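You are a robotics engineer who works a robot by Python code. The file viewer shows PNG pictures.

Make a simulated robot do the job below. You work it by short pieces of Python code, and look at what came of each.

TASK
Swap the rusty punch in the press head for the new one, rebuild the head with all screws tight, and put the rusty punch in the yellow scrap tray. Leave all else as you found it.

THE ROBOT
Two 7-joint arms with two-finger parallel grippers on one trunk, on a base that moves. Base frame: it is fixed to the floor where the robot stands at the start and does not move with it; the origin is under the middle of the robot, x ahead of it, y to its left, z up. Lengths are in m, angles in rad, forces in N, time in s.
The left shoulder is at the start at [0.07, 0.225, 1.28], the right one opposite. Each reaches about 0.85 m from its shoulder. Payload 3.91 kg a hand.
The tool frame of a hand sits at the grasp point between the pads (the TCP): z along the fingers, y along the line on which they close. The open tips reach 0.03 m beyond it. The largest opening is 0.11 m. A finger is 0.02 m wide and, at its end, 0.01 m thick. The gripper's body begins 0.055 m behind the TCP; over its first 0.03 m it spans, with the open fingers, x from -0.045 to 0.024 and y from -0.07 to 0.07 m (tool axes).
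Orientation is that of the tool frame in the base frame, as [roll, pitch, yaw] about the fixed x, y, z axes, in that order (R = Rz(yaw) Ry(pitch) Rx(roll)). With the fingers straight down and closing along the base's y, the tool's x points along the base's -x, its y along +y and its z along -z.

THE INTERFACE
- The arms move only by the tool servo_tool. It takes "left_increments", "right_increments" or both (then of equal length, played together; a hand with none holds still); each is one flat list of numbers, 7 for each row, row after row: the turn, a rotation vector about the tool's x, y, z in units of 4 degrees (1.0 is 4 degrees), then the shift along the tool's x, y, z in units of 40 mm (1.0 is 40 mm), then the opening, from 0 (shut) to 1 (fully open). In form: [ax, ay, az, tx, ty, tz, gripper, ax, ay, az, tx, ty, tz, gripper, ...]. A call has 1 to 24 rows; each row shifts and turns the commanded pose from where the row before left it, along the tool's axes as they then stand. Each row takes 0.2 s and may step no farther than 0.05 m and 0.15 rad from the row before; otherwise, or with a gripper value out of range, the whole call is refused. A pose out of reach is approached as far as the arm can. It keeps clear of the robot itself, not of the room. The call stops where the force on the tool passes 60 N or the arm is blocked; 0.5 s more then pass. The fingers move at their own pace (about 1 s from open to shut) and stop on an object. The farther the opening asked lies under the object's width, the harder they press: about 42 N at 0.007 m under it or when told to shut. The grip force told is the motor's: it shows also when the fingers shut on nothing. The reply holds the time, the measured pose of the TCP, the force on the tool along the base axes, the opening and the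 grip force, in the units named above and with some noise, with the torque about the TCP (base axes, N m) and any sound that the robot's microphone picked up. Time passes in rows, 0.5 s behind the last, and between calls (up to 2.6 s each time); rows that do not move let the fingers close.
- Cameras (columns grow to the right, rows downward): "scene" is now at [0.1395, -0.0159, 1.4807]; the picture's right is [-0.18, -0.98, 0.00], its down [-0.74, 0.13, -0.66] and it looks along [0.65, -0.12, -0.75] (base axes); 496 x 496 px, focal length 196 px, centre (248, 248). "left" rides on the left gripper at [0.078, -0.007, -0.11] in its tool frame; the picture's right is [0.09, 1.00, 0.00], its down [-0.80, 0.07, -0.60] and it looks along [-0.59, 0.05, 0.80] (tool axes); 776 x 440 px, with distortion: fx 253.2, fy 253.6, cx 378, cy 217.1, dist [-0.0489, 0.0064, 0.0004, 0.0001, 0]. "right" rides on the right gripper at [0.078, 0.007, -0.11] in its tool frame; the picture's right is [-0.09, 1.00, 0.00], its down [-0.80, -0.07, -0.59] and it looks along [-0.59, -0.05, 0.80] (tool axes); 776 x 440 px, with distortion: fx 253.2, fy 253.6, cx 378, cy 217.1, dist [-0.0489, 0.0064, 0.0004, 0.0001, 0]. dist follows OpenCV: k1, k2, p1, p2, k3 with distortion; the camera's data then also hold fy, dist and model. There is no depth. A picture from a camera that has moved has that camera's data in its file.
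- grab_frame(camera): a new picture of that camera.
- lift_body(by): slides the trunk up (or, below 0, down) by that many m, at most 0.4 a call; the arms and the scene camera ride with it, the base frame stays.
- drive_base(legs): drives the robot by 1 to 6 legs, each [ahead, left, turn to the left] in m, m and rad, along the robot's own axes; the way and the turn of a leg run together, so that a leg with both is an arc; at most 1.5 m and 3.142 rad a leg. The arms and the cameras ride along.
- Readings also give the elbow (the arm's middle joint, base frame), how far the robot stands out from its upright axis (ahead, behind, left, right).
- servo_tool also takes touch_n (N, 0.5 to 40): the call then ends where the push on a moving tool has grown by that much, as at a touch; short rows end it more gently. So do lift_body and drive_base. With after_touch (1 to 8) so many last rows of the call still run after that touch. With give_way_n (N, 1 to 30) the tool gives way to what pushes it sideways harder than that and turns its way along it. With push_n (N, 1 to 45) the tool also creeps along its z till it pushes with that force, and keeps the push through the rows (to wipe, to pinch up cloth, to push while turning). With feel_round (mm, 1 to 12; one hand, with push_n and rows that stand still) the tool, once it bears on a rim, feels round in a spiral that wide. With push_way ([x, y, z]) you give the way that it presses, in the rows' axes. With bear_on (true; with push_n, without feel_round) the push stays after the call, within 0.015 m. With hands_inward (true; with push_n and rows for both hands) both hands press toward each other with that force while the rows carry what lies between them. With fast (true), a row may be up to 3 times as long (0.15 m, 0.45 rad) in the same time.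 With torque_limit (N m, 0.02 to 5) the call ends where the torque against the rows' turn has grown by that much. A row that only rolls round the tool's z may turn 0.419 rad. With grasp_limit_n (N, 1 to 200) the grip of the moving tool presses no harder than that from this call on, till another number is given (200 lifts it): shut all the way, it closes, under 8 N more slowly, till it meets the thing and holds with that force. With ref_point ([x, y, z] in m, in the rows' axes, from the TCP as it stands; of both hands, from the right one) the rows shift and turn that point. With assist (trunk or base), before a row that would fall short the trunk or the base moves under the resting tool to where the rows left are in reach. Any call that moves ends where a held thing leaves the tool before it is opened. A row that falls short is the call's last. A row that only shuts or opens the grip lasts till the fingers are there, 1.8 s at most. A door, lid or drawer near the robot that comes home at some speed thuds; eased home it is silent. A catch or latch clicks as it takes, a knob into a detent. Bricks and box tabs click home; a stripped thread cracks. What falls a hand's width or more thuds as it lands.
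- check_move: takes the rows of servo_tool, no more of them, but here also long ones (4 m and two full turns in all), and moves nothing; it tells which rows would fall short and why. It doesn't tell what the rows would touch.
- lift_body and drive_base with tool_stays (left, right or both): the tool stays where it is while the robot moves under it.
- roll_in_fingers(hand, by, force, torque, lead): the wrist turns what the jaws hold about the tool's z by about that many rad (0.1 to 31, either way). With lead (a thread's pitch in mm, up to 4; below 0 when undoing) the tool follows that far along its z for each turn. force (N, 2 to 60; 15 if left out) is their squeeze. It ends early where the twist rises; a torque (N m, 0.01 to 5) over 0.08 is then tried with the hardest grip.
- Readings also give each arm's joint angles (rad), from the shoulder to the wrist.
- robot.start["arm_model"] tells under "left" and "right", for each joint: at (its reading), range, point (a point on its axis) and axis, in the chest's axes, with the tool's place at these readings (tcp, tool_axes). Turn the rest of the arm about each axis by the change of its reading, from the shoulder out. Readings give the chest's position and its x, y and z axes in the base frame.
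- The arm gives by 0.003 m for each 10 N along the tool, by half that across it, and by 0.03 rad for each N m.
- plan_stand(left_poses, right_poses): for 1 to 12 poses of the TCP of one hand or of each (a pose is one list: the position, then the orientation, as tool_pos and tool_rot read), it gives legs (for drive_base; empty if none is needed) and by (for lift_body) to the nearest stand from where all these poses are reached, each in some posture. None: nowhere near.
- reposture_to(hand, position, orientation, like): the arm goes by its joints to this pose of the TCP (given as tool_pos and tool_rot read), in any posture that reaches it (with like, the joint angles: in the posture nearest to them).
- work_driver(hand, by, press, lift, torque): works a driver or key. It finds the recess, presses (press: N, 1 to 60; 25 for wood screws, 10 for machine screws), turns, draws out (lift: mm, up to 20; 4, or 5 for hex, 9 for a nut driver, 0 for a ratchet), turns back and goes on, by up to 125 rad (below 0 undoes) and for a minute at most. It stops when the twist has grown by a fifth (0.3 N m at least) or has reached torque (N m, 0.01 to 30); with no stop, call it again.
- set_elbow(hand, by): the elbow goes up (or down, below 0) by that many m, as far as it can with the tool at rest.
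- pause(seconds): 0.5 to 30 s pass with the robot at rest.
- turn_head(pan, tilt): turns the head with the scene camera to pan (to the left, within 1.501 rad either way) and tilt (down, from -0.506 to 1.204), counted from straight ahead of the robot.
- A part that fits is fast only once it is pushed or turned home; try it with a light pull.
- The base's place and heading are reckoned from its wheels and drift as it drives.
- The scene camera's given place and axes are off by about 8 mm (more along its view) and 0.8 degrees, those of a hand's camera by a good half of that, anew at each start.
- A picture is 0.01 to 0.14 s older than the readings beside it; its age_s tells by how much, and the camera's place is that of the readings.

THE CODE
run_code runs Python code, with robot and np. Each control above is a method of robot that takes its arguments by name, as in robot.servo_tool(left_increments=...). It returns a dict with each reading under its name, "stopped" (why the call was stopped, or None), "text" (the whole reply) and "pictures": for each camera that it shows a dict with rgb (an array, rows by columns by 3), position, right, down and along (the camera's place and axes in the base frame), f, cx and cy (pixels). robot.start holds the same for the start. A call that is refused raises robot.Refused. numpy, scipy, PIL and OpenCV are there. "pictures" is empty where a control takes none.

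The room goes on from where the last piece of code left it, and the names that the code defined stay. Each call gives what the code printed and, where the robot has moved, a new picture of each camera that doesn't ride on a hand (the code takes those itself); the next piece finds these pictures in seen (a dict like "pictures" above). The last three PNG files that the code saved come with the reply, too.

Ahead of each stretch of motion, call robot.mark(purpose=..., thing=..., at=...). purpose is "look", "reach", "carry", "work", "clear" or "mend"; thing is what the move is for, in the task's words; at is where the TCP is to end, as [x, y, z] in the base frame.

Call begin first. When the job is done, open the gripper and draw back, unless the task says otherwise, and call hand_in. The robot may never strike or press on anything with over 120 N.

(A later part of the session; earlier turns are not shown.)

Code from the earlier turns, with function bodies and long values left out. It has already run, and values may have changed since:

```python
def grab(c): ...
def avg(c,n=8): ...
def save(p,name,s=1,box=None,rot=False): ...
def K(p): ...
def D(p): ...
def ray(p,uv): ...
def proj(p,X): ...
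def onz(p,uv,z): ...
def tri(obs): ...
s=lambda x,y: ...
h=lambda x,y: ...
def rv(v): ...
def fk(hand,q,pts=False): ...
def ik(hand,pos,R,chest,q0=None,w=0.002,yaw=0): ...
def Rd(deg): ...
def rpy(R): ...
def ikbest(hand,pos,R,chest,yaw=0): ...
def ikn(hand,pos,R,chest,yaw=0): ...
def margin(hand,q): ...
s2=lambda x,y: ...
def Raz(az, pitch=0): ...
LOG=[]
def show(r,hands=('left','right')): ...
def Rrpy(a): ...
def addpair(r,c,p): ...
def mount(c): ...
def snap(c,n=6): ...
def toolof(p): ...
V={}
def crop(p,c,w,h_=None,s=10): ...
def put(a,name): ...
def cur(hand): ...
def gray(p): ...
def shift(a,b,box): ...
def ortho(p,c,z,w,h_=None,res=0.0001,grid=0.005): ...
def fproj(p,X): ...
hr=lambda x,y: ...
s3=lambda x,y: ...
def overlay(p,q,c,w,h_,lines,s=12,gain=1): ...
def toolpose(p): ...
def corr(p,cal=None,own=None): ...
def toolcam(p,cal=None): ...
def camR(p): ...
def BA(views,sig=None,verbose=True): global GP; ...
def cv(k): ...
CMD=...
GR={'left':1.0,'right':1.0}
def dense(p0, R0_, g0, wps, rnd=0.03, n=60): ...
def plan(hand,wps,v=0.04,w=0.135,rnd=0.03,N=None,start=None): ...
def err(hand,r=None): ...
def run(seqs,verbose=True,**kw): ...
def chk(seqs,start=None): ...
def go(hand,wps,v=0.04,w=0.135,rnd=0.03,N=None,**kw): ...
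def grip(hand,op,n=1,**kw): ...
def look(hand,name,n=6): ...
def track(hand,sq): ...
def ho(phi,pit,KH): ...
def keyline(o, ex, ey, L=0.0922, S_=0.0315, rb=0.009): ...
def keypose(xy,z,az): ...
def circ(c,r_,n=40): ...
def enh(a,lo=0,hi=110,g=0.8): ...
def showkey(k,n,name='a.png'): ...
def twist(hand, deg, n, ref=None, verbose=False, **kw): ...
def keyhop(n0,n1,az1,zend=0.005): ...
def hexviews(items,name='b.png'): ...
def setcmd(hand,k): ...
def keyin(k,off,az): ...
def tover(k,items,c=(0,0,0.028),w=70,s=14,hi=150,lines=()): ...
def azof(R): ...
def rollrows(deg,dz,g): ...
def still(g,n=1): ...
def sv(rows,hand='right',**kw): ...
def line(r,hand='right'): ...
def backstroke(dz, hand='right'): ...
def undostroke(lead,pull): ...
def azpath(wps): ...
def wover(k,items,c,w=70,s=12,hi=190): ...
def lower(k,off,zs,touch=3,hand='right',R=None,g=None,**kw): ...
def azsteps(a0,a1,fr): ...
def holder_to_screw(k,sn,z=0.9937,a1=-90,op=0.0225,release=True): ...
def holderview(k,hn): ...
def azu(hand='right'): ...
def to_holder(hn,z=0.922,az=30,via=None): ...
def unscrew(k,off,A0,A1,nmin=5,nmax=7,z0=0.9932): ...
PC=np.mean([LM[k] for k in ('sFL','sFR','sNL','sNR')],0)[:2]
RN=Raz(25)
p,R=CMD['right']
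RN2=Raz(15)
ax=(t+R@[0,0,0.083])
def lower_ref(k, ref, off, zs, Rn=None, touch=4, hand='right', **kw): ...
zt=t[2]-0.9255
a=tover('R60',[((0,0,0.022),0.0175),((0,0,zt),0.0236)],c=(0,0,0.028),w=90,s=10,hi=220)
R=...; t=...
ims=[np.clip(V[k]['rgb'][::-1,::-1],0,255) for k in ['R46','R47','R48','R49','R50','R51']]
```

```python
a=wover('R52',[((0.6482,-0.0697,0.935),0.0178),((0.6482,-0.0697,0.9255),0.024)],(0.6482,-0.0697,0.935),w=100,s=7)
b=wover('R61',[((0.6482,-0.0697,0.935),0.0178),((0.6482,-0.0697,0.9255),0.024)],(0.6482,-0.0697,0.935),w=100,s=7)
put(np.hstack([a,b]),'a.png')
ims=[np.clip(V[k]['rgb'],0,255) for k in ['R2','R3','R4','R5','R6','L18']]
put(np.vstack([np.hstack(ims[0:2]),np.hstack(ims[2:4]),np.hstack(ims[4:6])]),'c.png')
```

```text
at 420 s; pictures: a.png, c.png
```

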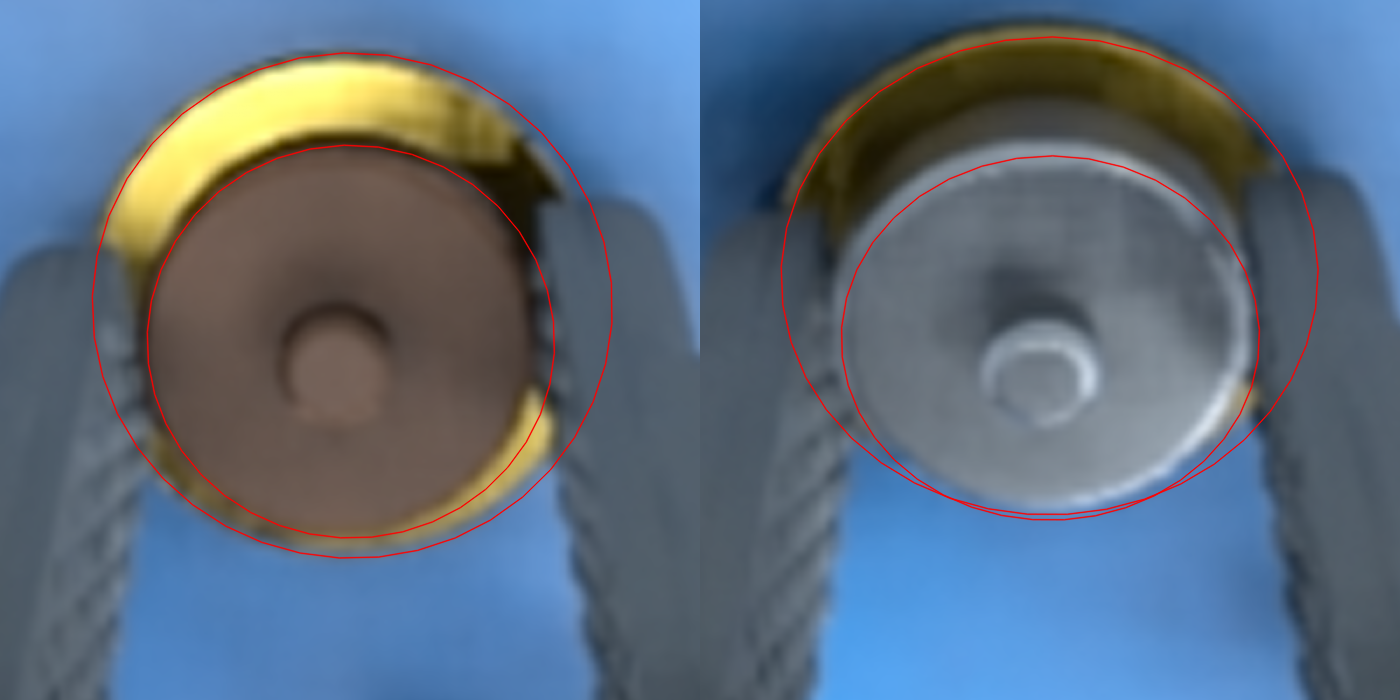

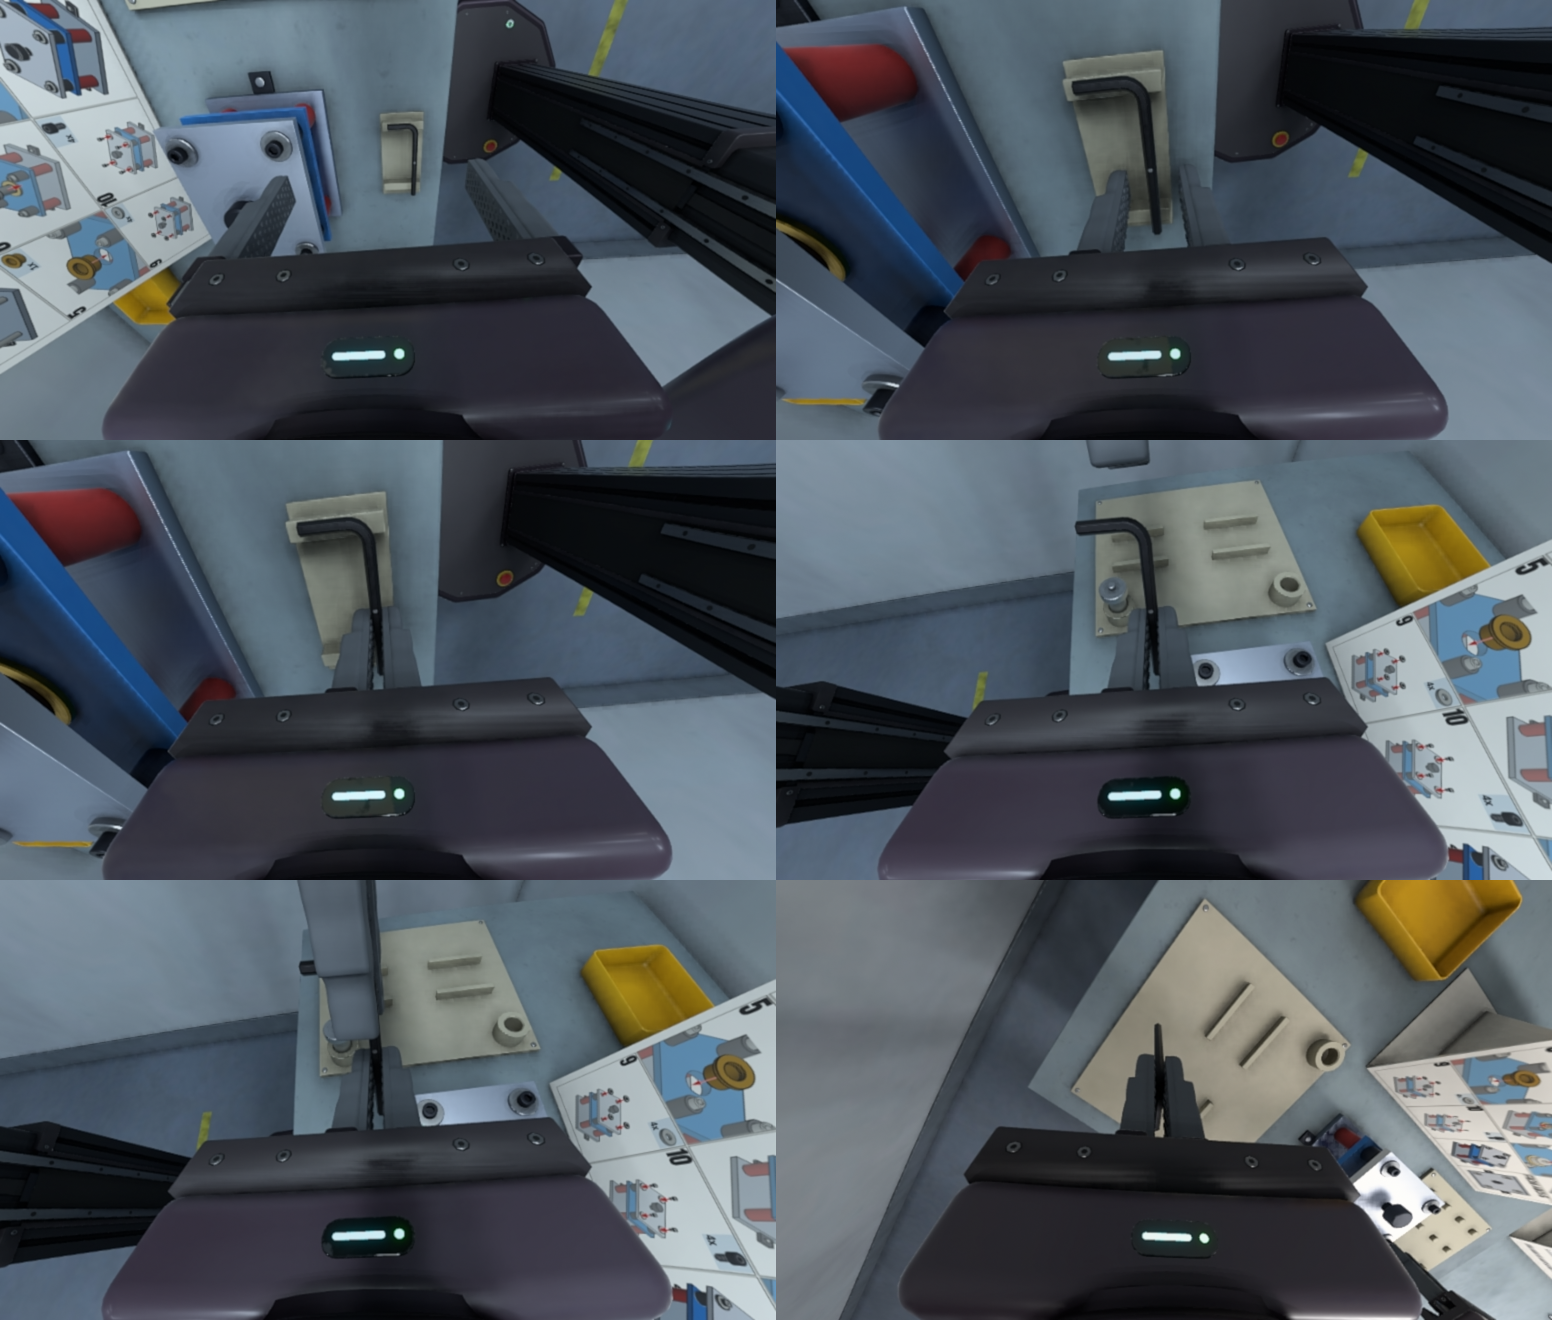

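```python
ims=[]
for k in ['R51','R52','R53','R57','R59','R61']:
    ims.append(tover(k,[],c=(0,0,0.03),w=100,s=5,hi=170))
put(np.vstack([np.hstack(ims[:3]),np.hstack(ims[3:])]),'a.png')
save(V['L60'],'b.png',1.5)
for r in LOG[-4:]: line(r)
```

```text
t 411.1 az 25 [0.5255, 0.1348, 0.9372] F [-0.9, 0.1, -0.5] T [-0.02, 0.01, 0.02] op 0.035 42.3  []
t 412.7 az 25 [0.5266, 0.1355, 0.9696] F [1.0, 0.5, -2.7] T [0.03, 0.0, -0.03] op 0.035 41.6  []
t 415.6 az 15 [0.6464, -0.0701, 1.0119] F [-0.7, 0.1, -2.3] T [0.0, 0.01, -0.01] op 0.035 41.8  []
t 420.4 az 15 [0.6481, -0.0691, 0.9553] F [-0.3, -0.3, -1.9] T [0.0, 0.1, -0.01] op 0.035 42.1 stopped in row 20 (right hand): the force on the tool changed by as much as was asked; the []
at 420 s; pictures: a.png, b.png
```

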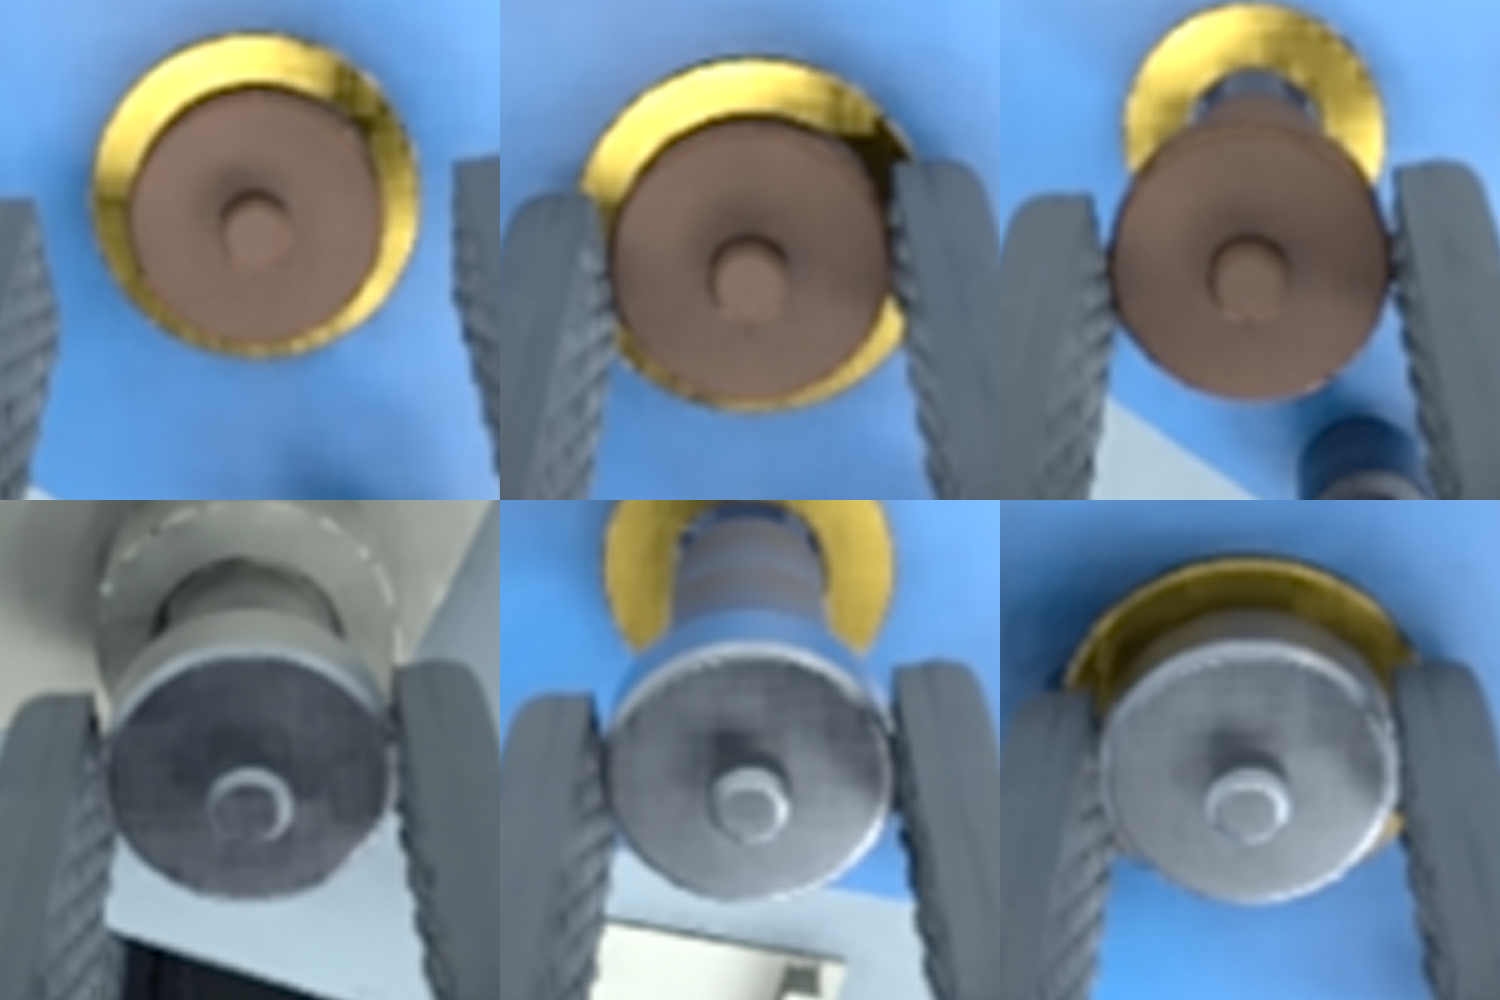

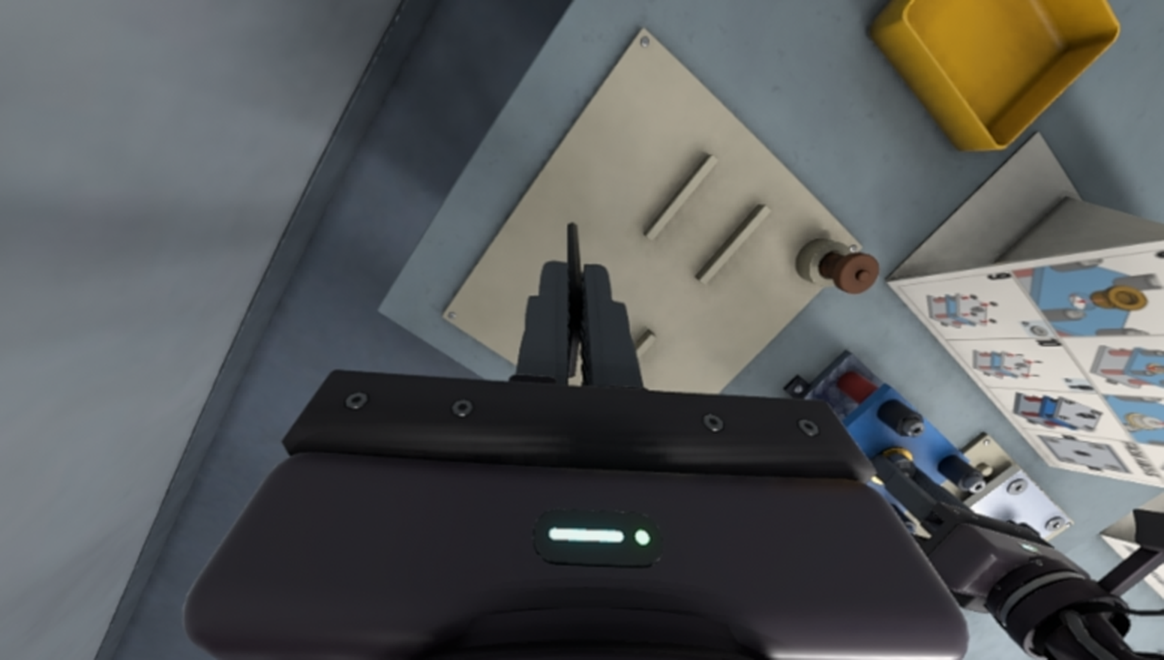

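```python
setcmd('right','R61');p,R=CMD['right']
robot.mark(purpose='clear',thing='new punch',at=[0.644,-0.074,0.995])
r=grip('right',0.046,verbose=False);line(r)
r=go('right',[(p+[0,0,0.02],Raz(15),0.05),([0.644,-0.074,0.995],Raz(12),0.054)],rnd=0.01)
look('right','R62',10)
a=wover('R51',[((0.6482,-0.0697,0.935),0.0178),((0.6482,-0.0697,0.9255),0.024)],(0.6482,-0.0697,0.935),w=90,s=8)
b=wover('R62',[((0.6482,-0.0697,0.935),0.0178),((0.6482,-0.0697,0.9255),0.024)],(0.6482,-0.0697,0.935),w=90,s=8)
put(np.hstack([a,b]),'a.png');save(V['R62'],'b.png',1.5,rot=True)
```

```text
t 421.1 az 15 [0.6486, -0.0692, 0.9557] F [-1.0, -0.4, 3.0] T [0.03, 0.0, 0.01] op 0.0458 0.1  []
3 rows: every row is in reach
t 422.2 stopped: None | right joints allow a turn about the tool's z of: [3.491, -2.793]
  right p [0.6447, -0.0749, 0.9945] rpy [-3.139, -0.004, 0.212] F [-0.2, 0.4, -0.6] T [-0.03, 0.02, 0.04] op 0.0538 g 0.1 q [ 1.91  0.38 -2.04  1.83 -1.16  0.21 -0.36]
   err mm/mrad [ 0.7 -0.9 -0.5] [ 3.4 -3.4  2.6]
at 422 s; pictures: scene, a.png, b.png
```

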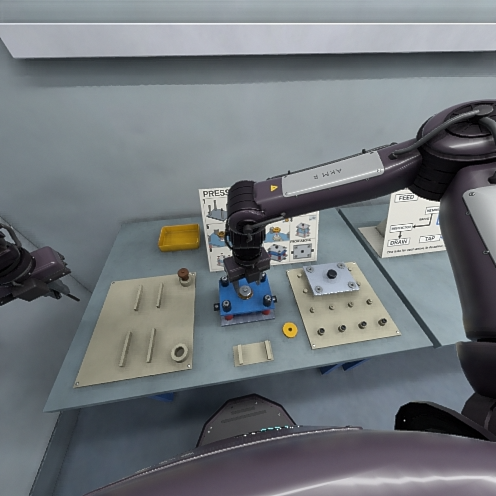

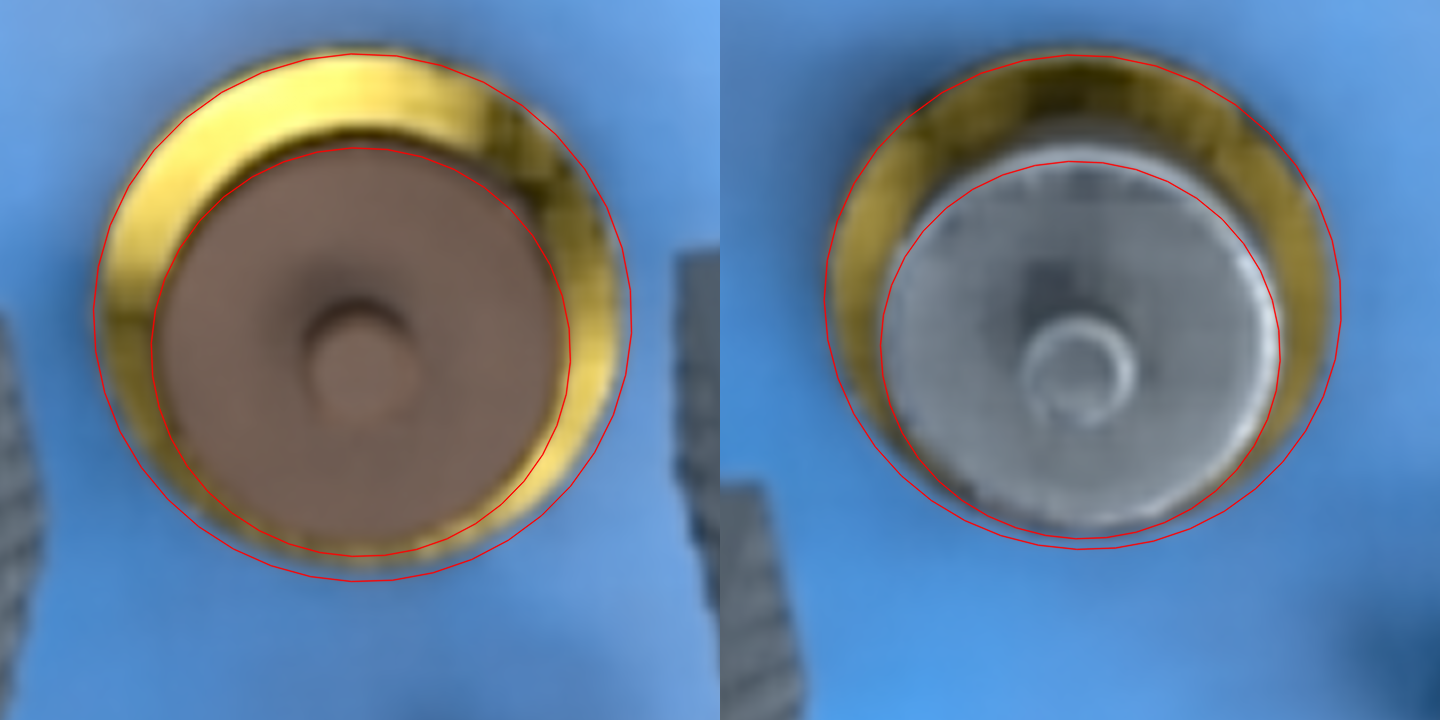

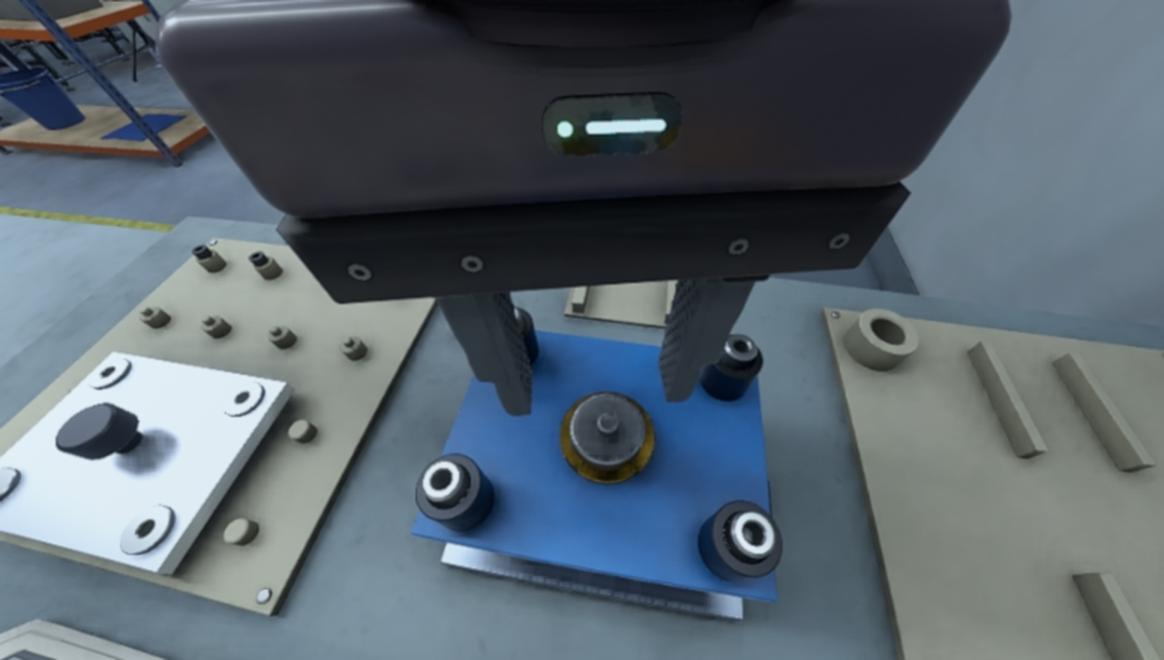

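```python
D1=np.array([0.5341,-0.1881,0.8841])
robot.mark(purpose='reach',thing='brass disc',at=D1.tolist())
r=go('right',[([0.61,-0.11,1.008],Raz(8)),([0.534,-0.188,0.995],Raz(-1)),(D1+[0,0,0.03],Raz(-2)),(D1,Raz(-2))],rnd=[0.02,0.04,0.01])
look('right','R63',10)
it=[((0,0,0.026),0.0215),((0,0,0.026),0.0055)]
put(np.hstack([tover('R50',it,w=100,s=7),tover('R63',it,w=100,s=7)]),'a.png');print(V['R63']['tool'][0])
```

```text
9 rows: every row is in reach
t 424.4 stopped: None | right joints allow a turn about the tool's z of: [3.316, -2.793]
  right p [0.5345, -0.1885, 0.8834] rpy [-3.136, 0.001, -0.031] F [0.2, 0.5, -0.3] T [-0.01, 0.0, 0.01] op 0.0538 g 0.1 q [ 1.68  0.79 -2.22  2.16 -1.03 -0.24 -0.27]
   err mm/mrad [ 0.4 -0.4 -0.7] [5.6 0.8 3.9]
[ 0.5342 -0.1888  0.8838]
at 424 s; pictures: scene, a.png
```

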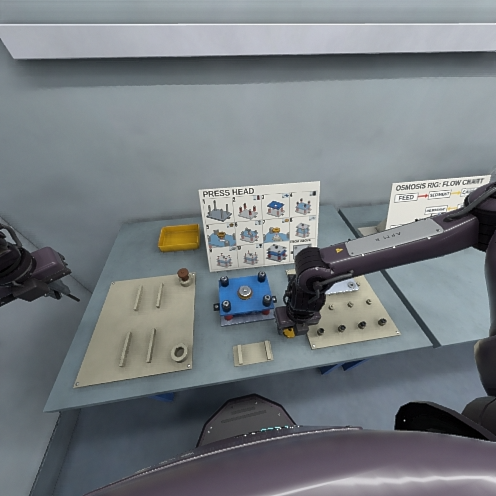

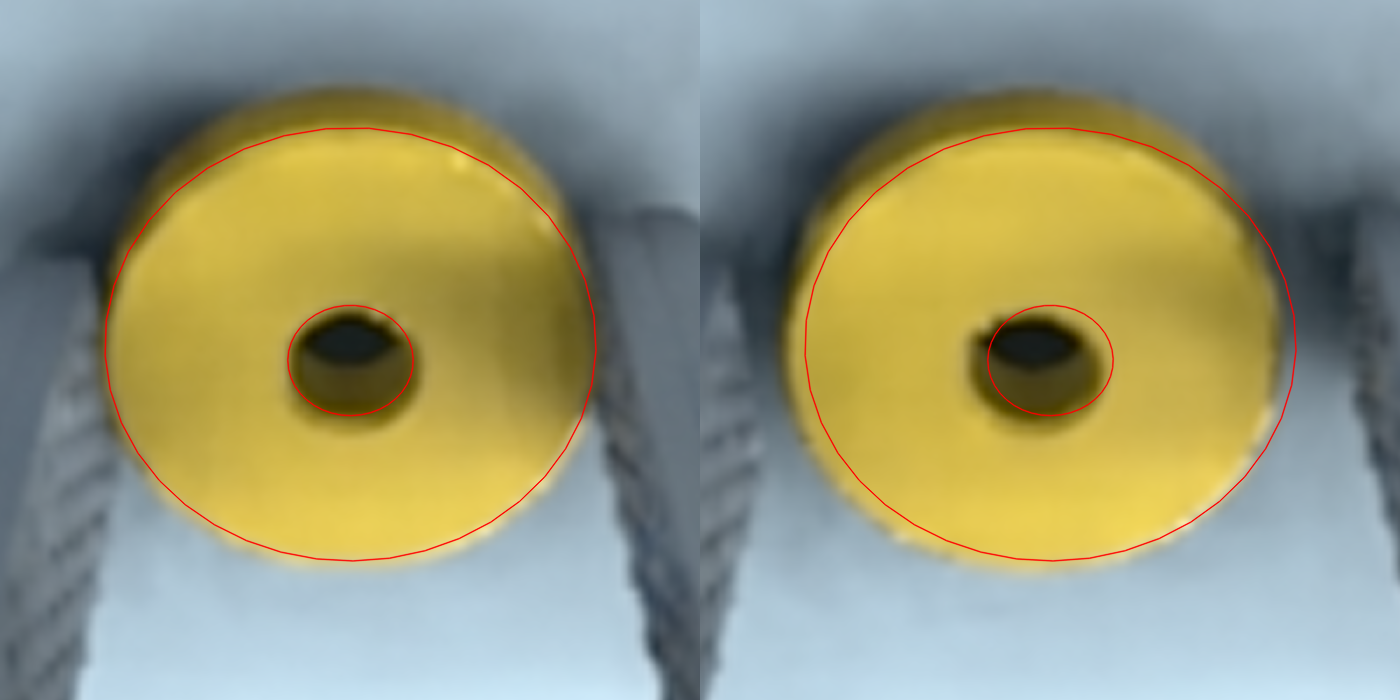

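```python
r=grip('right',0.0,grasp_limit_n=20,verbose=False);line(r)
assert 0.041<r['right_opening']<0.045
D0=np.array([0.6487,-0.0700,0.9835])
robot.mark(purpose='carry',thing='brass disc',at=[0.6487,-0.07,0.970])
r=go('right',[([0.534,-0.188,1.0],Raz(-2)),([0.59,-0.13,1.012],Raz(-2)),([0.6487,-0.07,1.008],Raz(-2)),(D0,Raz(-2))],rnd=[0.03,0.03,0.02])
look('right','R64',10)
t,R=V['R64']['tool'];c=(np.array([0.6482,-0.0697,0.9255])-t)@R;print(t,c)
it=[((0,0,0.026),0.0215),((0,0,0.026),0.0055)]
put(np.hstack([tover('R49',it+[((0,0,0.9874-0.9255),0.0235)],c=(0,0,0.035),w=100,s=7),tover('R64',it+[((0,0,t[2]-0.9255),0.0235)],c=(0,0,0.035),w=100,s=7)]),'a.png')
```

```text
t 425.8 az -2 [0.535, -0.1886, 0.8837] F [0.6, -0.5, 1.7] T [0.04, 0.04, 0.02] op 0.0429 20.2  []
10 rows: every row is in reach
t 428.9 stopped: None | right joints allow a turn about the tool's z of: [3.142, -3.142]
  right p [0.648, -0.071, 0.9835] rpy [-3.138, -0.004, -0.04] F [-1.0, 0.2, -0.3] T [-0.03, 0.04, 0.03] op 0.0431 g 20.2 q [ 1.83  0.38 -1.99  1.79 -1.2   0.16 -0.14]
   err mm/mrad [-0.7 -1.   0. ] [ 3.4 -4.1 -5.1]
[ 0.6488 -0.0715  0.9835] [-0.0008 -0.0016  0.058 ]
at 429 s; pictures: scene, a.png
```

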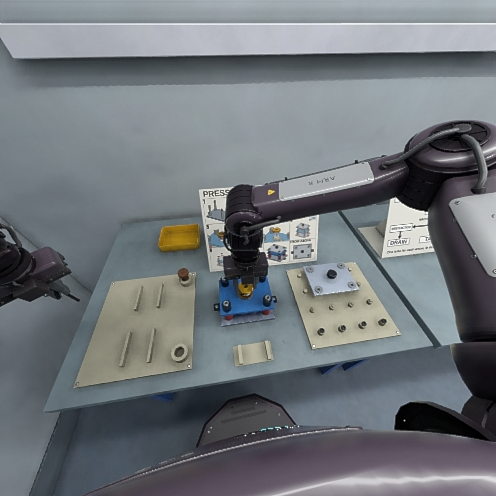

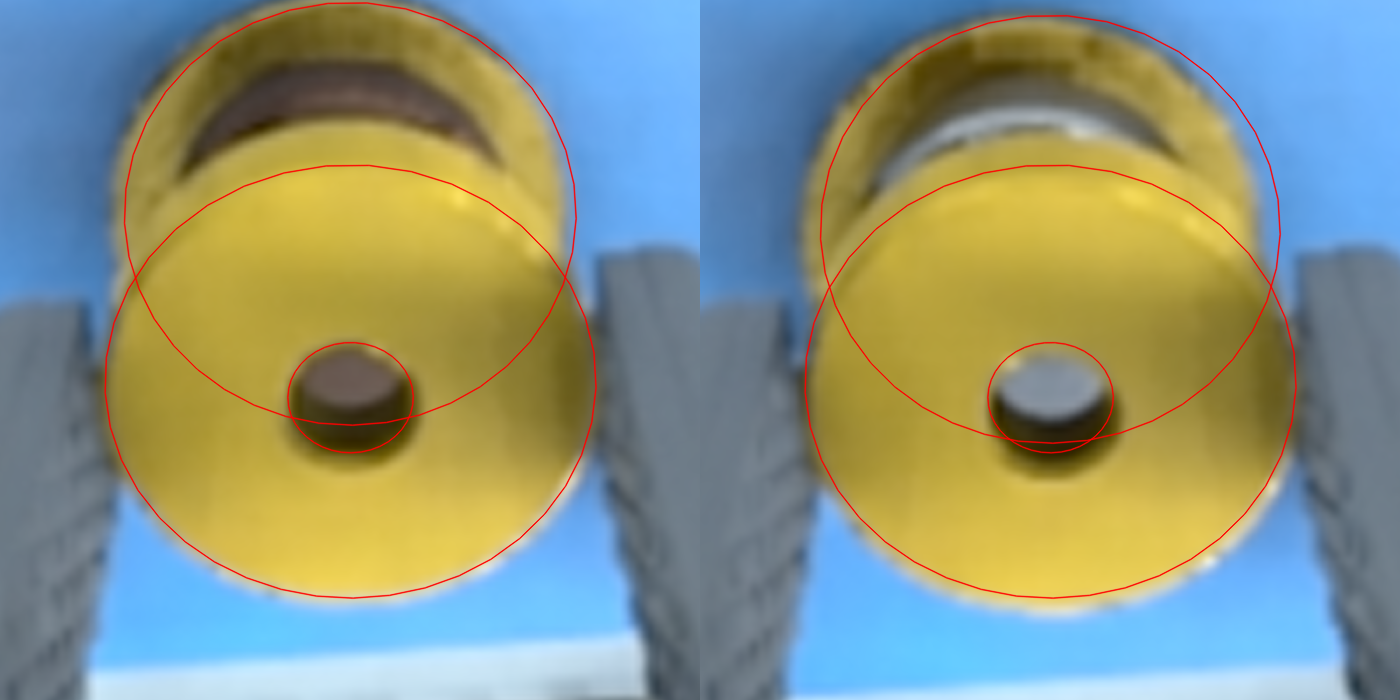

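```python
robot.mark(purpose='carry',thing='brass disc onto the punch',at=[0.6493,-0.0697,0.970])
r=lower('R64',(0.0006,-0.0018),[0.982,0.980,0.978,0.976,0.9745,0.973,0.9715,0.970,0.969,0.968,0.967,0.966],touch=3)
look('right','R65',10)
t,R=V['R65']['tool'];print(t)
put(np.hstack([tover('R48',it+[((0,0,0.9705-0.9255),0.0235)],c=(0,0,0.035),w=100,s=7),tover('R65',it+[((0,0,t[2]-0.9255),0.0235)],c=(0,0,0.035),w=100,s=7)]),'a.png')
```

```text
t 431.3 az -2 [0.6505, -0.0689, 0.9712] F [0.4, 0.2, 0.3] T [0.02, -0.02, -0.01] op 0.0431 19.5 stopped in row 10 (right hand): the force on the tool changed by as much as was asked; the []
[ 0.6507 -0.0694  0.9705]
at 431 s; pictures: scene, a.png
```

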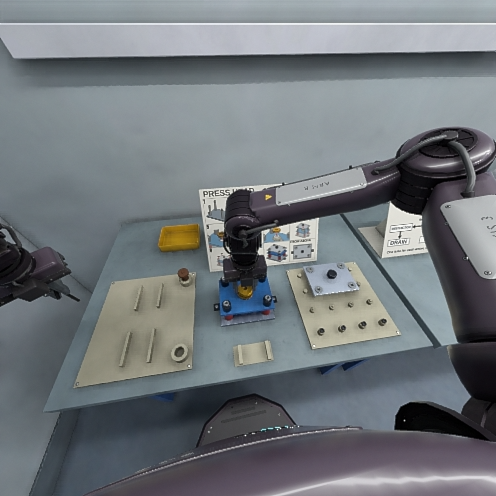

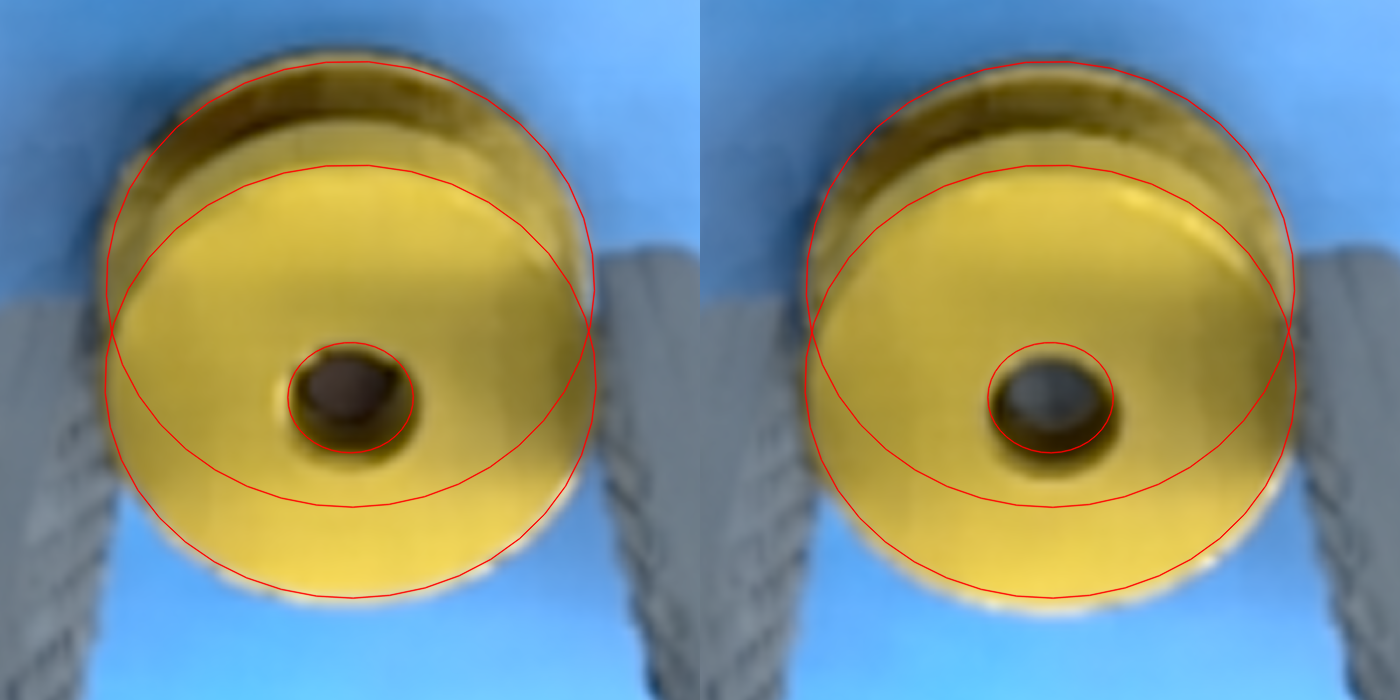

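```python
setcmd('right','R65');p,R=CMD['right']
robot.mark(purpose='clear',thing='brass disc',at=[0.648,-0.072,1.0])
r=grip('right',0.054,verbose=False);line(r)
r=go('right',[(p+[0,0,0.02],Raz(-2),0.054),([0.648,-0.072,1.0],Raz(-2),0.054)],rnd=0.01)
look('right','R66',10)
itw=[((0.6482,-0.0697,0.9445),0.0215),((0.6482,-0.0697,0.9255),0.0235)]
put(np.hstack([wover('R46',itw,(0.6482,-0.0697,0.935),w=90,s=8),wover('R66',itw,(0.6482,-0.0697,0.935),w=90,s=8)]),'a.png');save(V['R66'],'b.png',1.5,rot=True)
```

```text
t 432.2 az -2 [0.6494, -0.0697, 0.9693] F [0.9, -0.4, 0.0] T [-0.01, 0.0, -0.01] op 0.0541 0.0  []
3 rows: every row is in reach
t 433.1 stopped: None | right joints allow a turn about the tool's z of: [3.142, -3.142]
  right p [0.6476, -0.0728, 1.0015] rpy [3.141, -0.003, -0.028] F [-1.4, 1.1, 0.5] T [0.03, 0.0, 0.01] op 0.0541 g 0.0 q [ 1.86  0.39 -1.96  1.81 -1.23  0.18 -0.15]
   err mm/mrad [-0.4 -0.8  1.5] [-0.7 -3.   6.9]
at 433 s; pictures: scene, a.png, b.png
```

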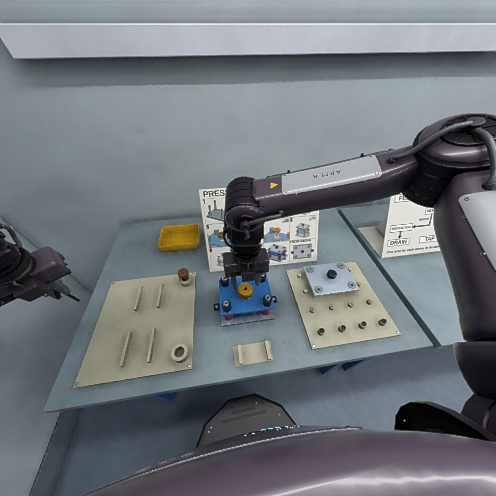

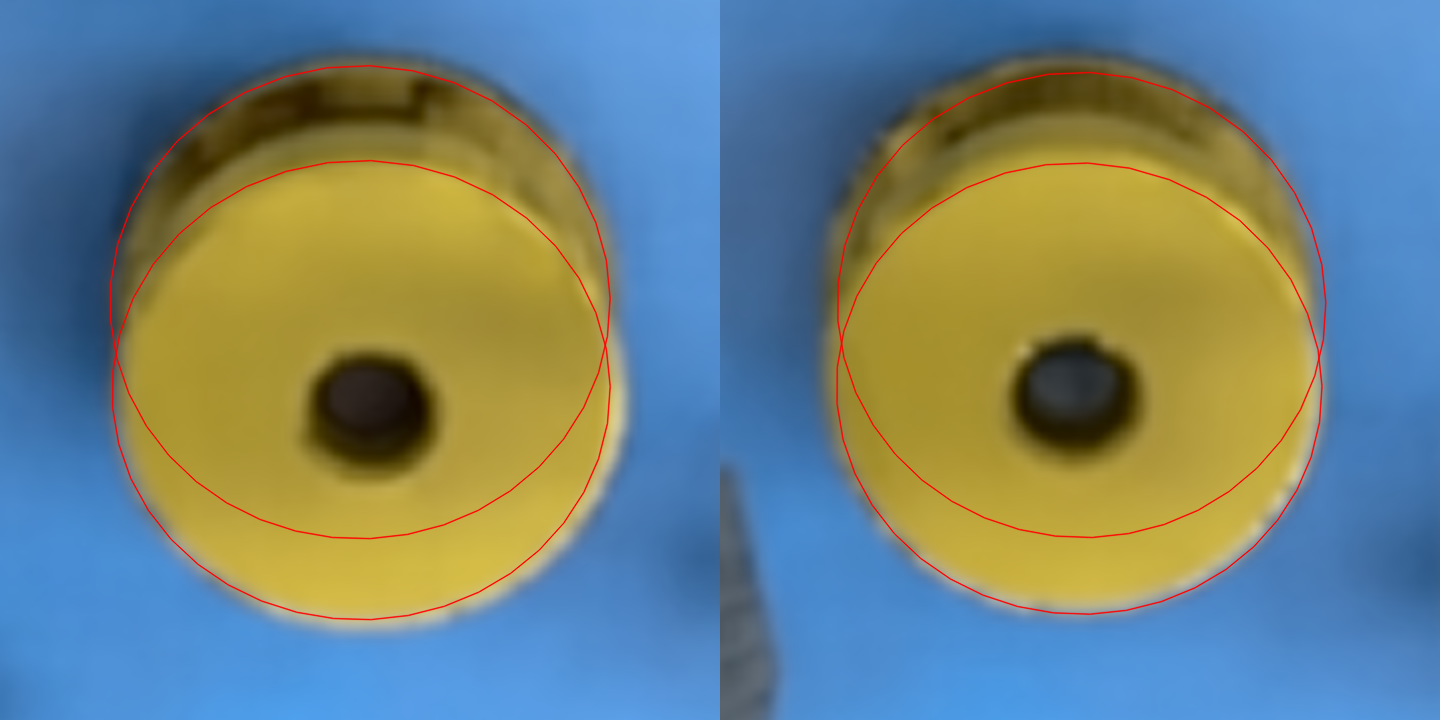

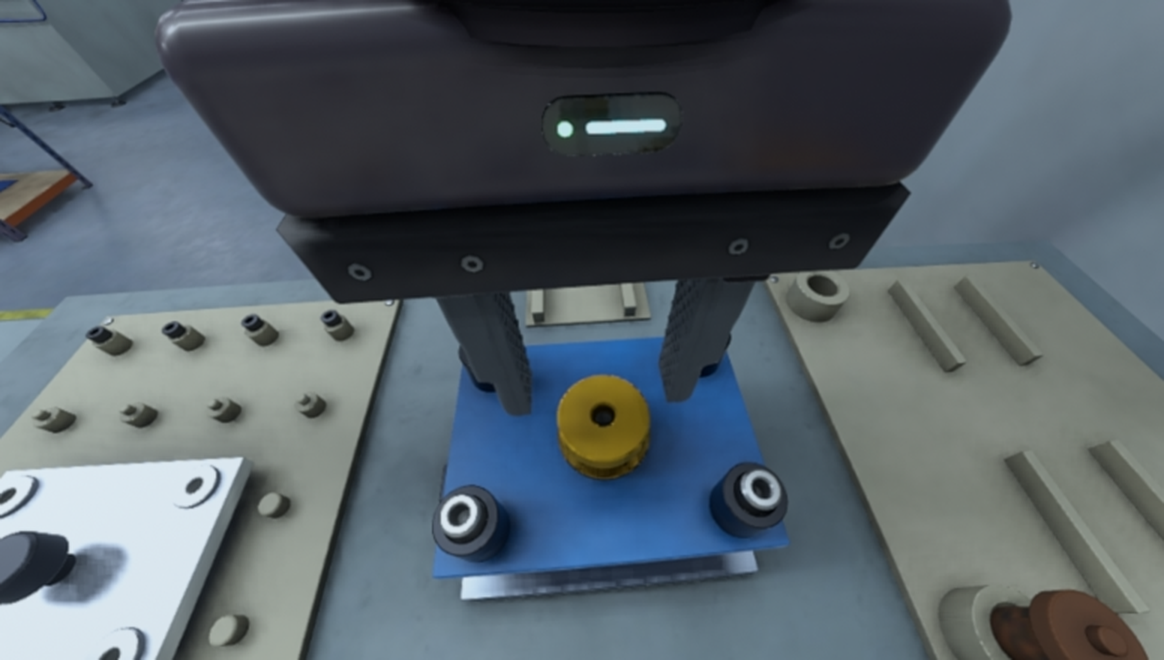

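```python
P1=np.array([0.6788,-0.3824,0.9146])
robot.mark(purpose='reach',thing='top plate',at=P1.tolist())
r=go('right',[([0.655,-0.16,1.008],Raz(-2),0.05),([0.6788,-0.3824,0.985],Raz(-1.8),0.048),(P1+[0,0,0.025],Raz(-1.8)),(P1,Raz(-1.8))],rnd=[0.03,0.04,0.01])
look('right','R67',10)
it=[((0,0,0.012),0.0157)]
put(np.hstack([tover('R45',it,c=(0,0,0.02),w=100,s=7),tover('R67',it,c=(0,0,0.02),w=100,s=7)]),'a.png');print(V['R67']['tool'][0])
put(np.vstack([V['R45']['rgb'],V['R67']['rgb']]),'b.png')
```

```text
12 rows: every row is in reach
t 436.8 stopped: None | right joints allow a turn about the tool's z of: [4.014, -2.094]
  right p [0.68, -0.3819, 0.9166] rpy [3.137, -0.002, -0.027] F [-0.1, 0.8, 0.0] T [0.03, -0.02, -0.02] op 0.0482 g 0.0 q [ 1.79  1.03 -2.2   1.6  -1.12  0.09 -0.99]
   err mm/mrad [1.2 0.5 2. ] [-4.6 -1.9  4.4]
[ 0.6794 -0.3819  0.9167]
at 437 s; pictures: scene, a.png, b.png
```

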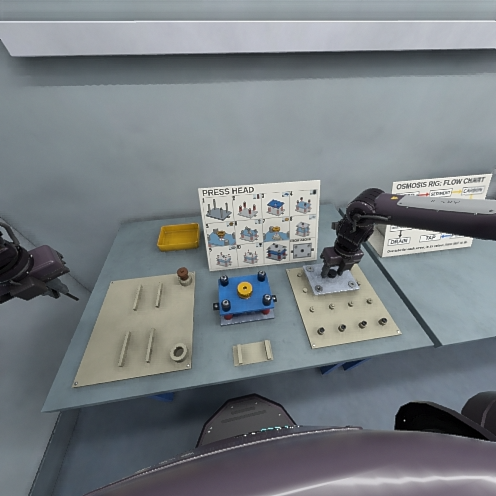

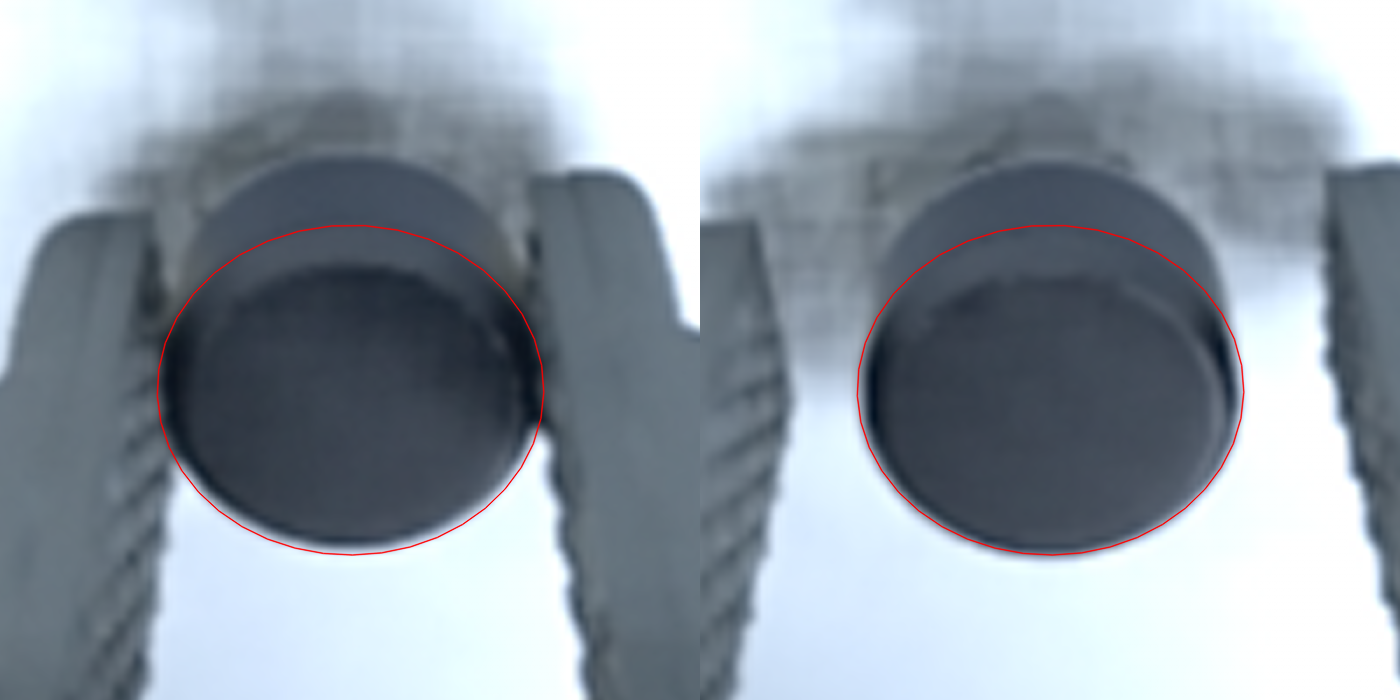

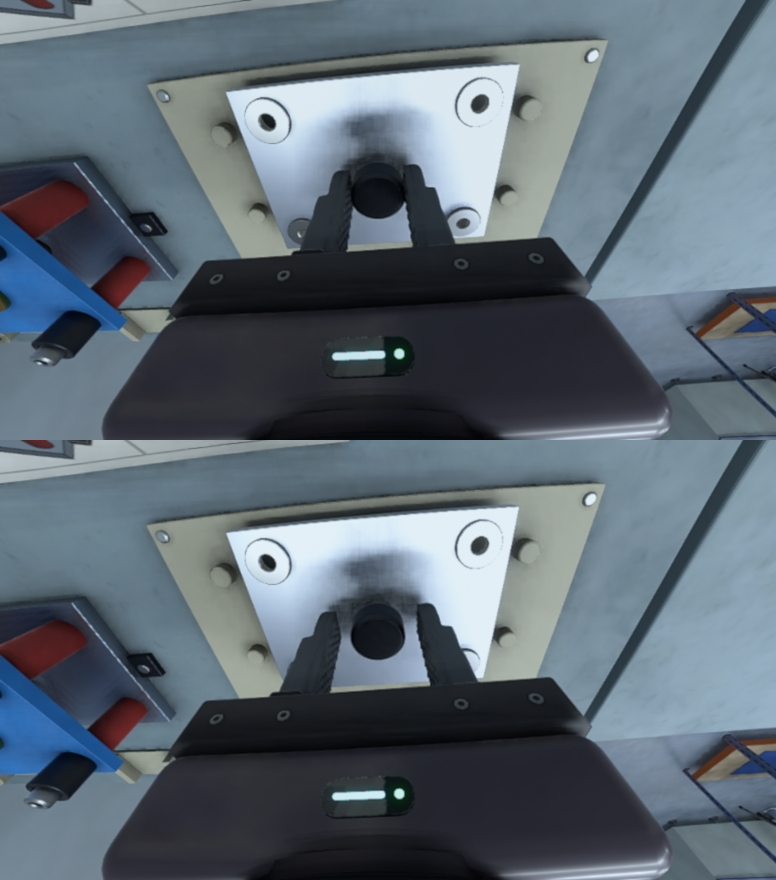

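```python
setcmd('right','R67');p,R=CMD['right']
pg=p+[-0.0013,0,-0.0017]
r=run({'right':[(pg,Raz(-1.8),0.04/0.11),(pg,Raz(-1.8),0.0)]},grasp_limit_n=200,verbose=False);line(r)
r=grip('right',0.0,verbose=False) if r['right_gripper_force']<35 else r;line(r)
assert 0.030<r['right_opening']<0.033
robot.mark(purpose='carry',thing='top plate',at=[0.649,-0.0693,0.9962])
r=go('right',[([pg[0],pg[1],0.96],Raz(-1.8)),([0.674,-0.33,1.03],Raz(-1.8)),([0.6487,-0.0693,1.034],Raz(-1.8)),([0.6487,-0.0693,1.016],Raz(-1.8))],rnd=[0.025,0.05,0.015],v=0.024)
look('right','R68',10);print(V['R68']['tool'][0])
put(np.vstack([V['R43']['rgb'],V['R68']['rgb']]),'b.png')
```

```text
t 438.4 az -2 [0.6782, -0.3817, 0.9146] F [-1.1, 0.2, -0.2] T [0.06, -0.17, 0.0] op 0.0311 41.9  []
t 438.4 az -2 [0.6782, -0.3817, 0.9146] F [-1.1, 0.2, -0.2] T [0.06, -0.17, 0.0] op 0.0311 41.9  []
19 rows: every row is in reach
t 442.7 stopped: None | right joints allow a turn about the tool's z of: [3.142, -3.142]
  right p [0.6473, -0.0694, 1.0149] rpy [-3.141, -0.002, -0.036] F [-1.7, 0.8, -6.3] T [0.04, 0.03, -0.02] op 0.0311 g 42.0 q [ 1.91  0.38 -1.96  1.81 -1.24  0.24 -0.12]
   err mm/mrad [-1.4 -0.1 -1.1] [ 0.5 -2.  -4.6]
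[ 0.6482 -0.0693  1.0149]
at 443 s; pictures: scene, b.png
```

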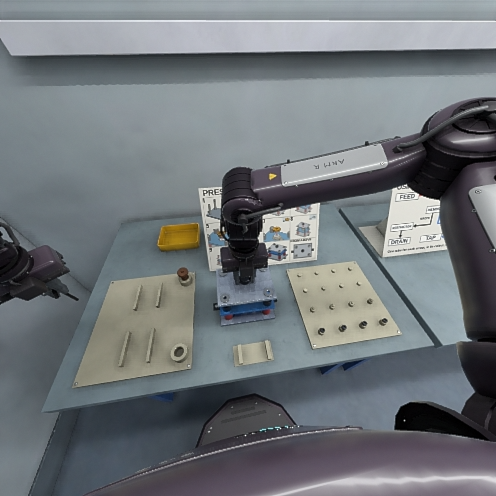

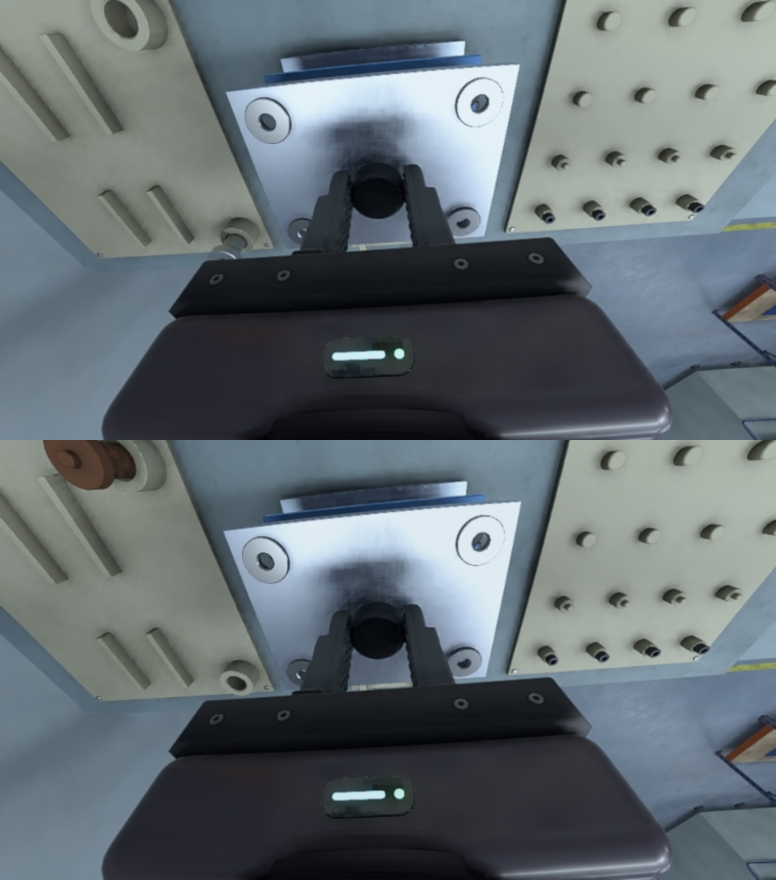

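```python
def cropz(k,c,w=40,h=40,s=10,hi=255):
    p=dict(V[k]);p['rgb']=enh(p['rgb'],0,hi,0.8)
    return crop(p,c,w,h,s)
rows=[]
for k in ['R42','R43','R68']:
    rows.append(np.hstack([cropz(k,(255,85),80,70,7),cropz(k,(490,70),80,70,7)]))
put(np.vstack(rows),'a.png')
```

```text
at 443 s; pictures: a.png
```

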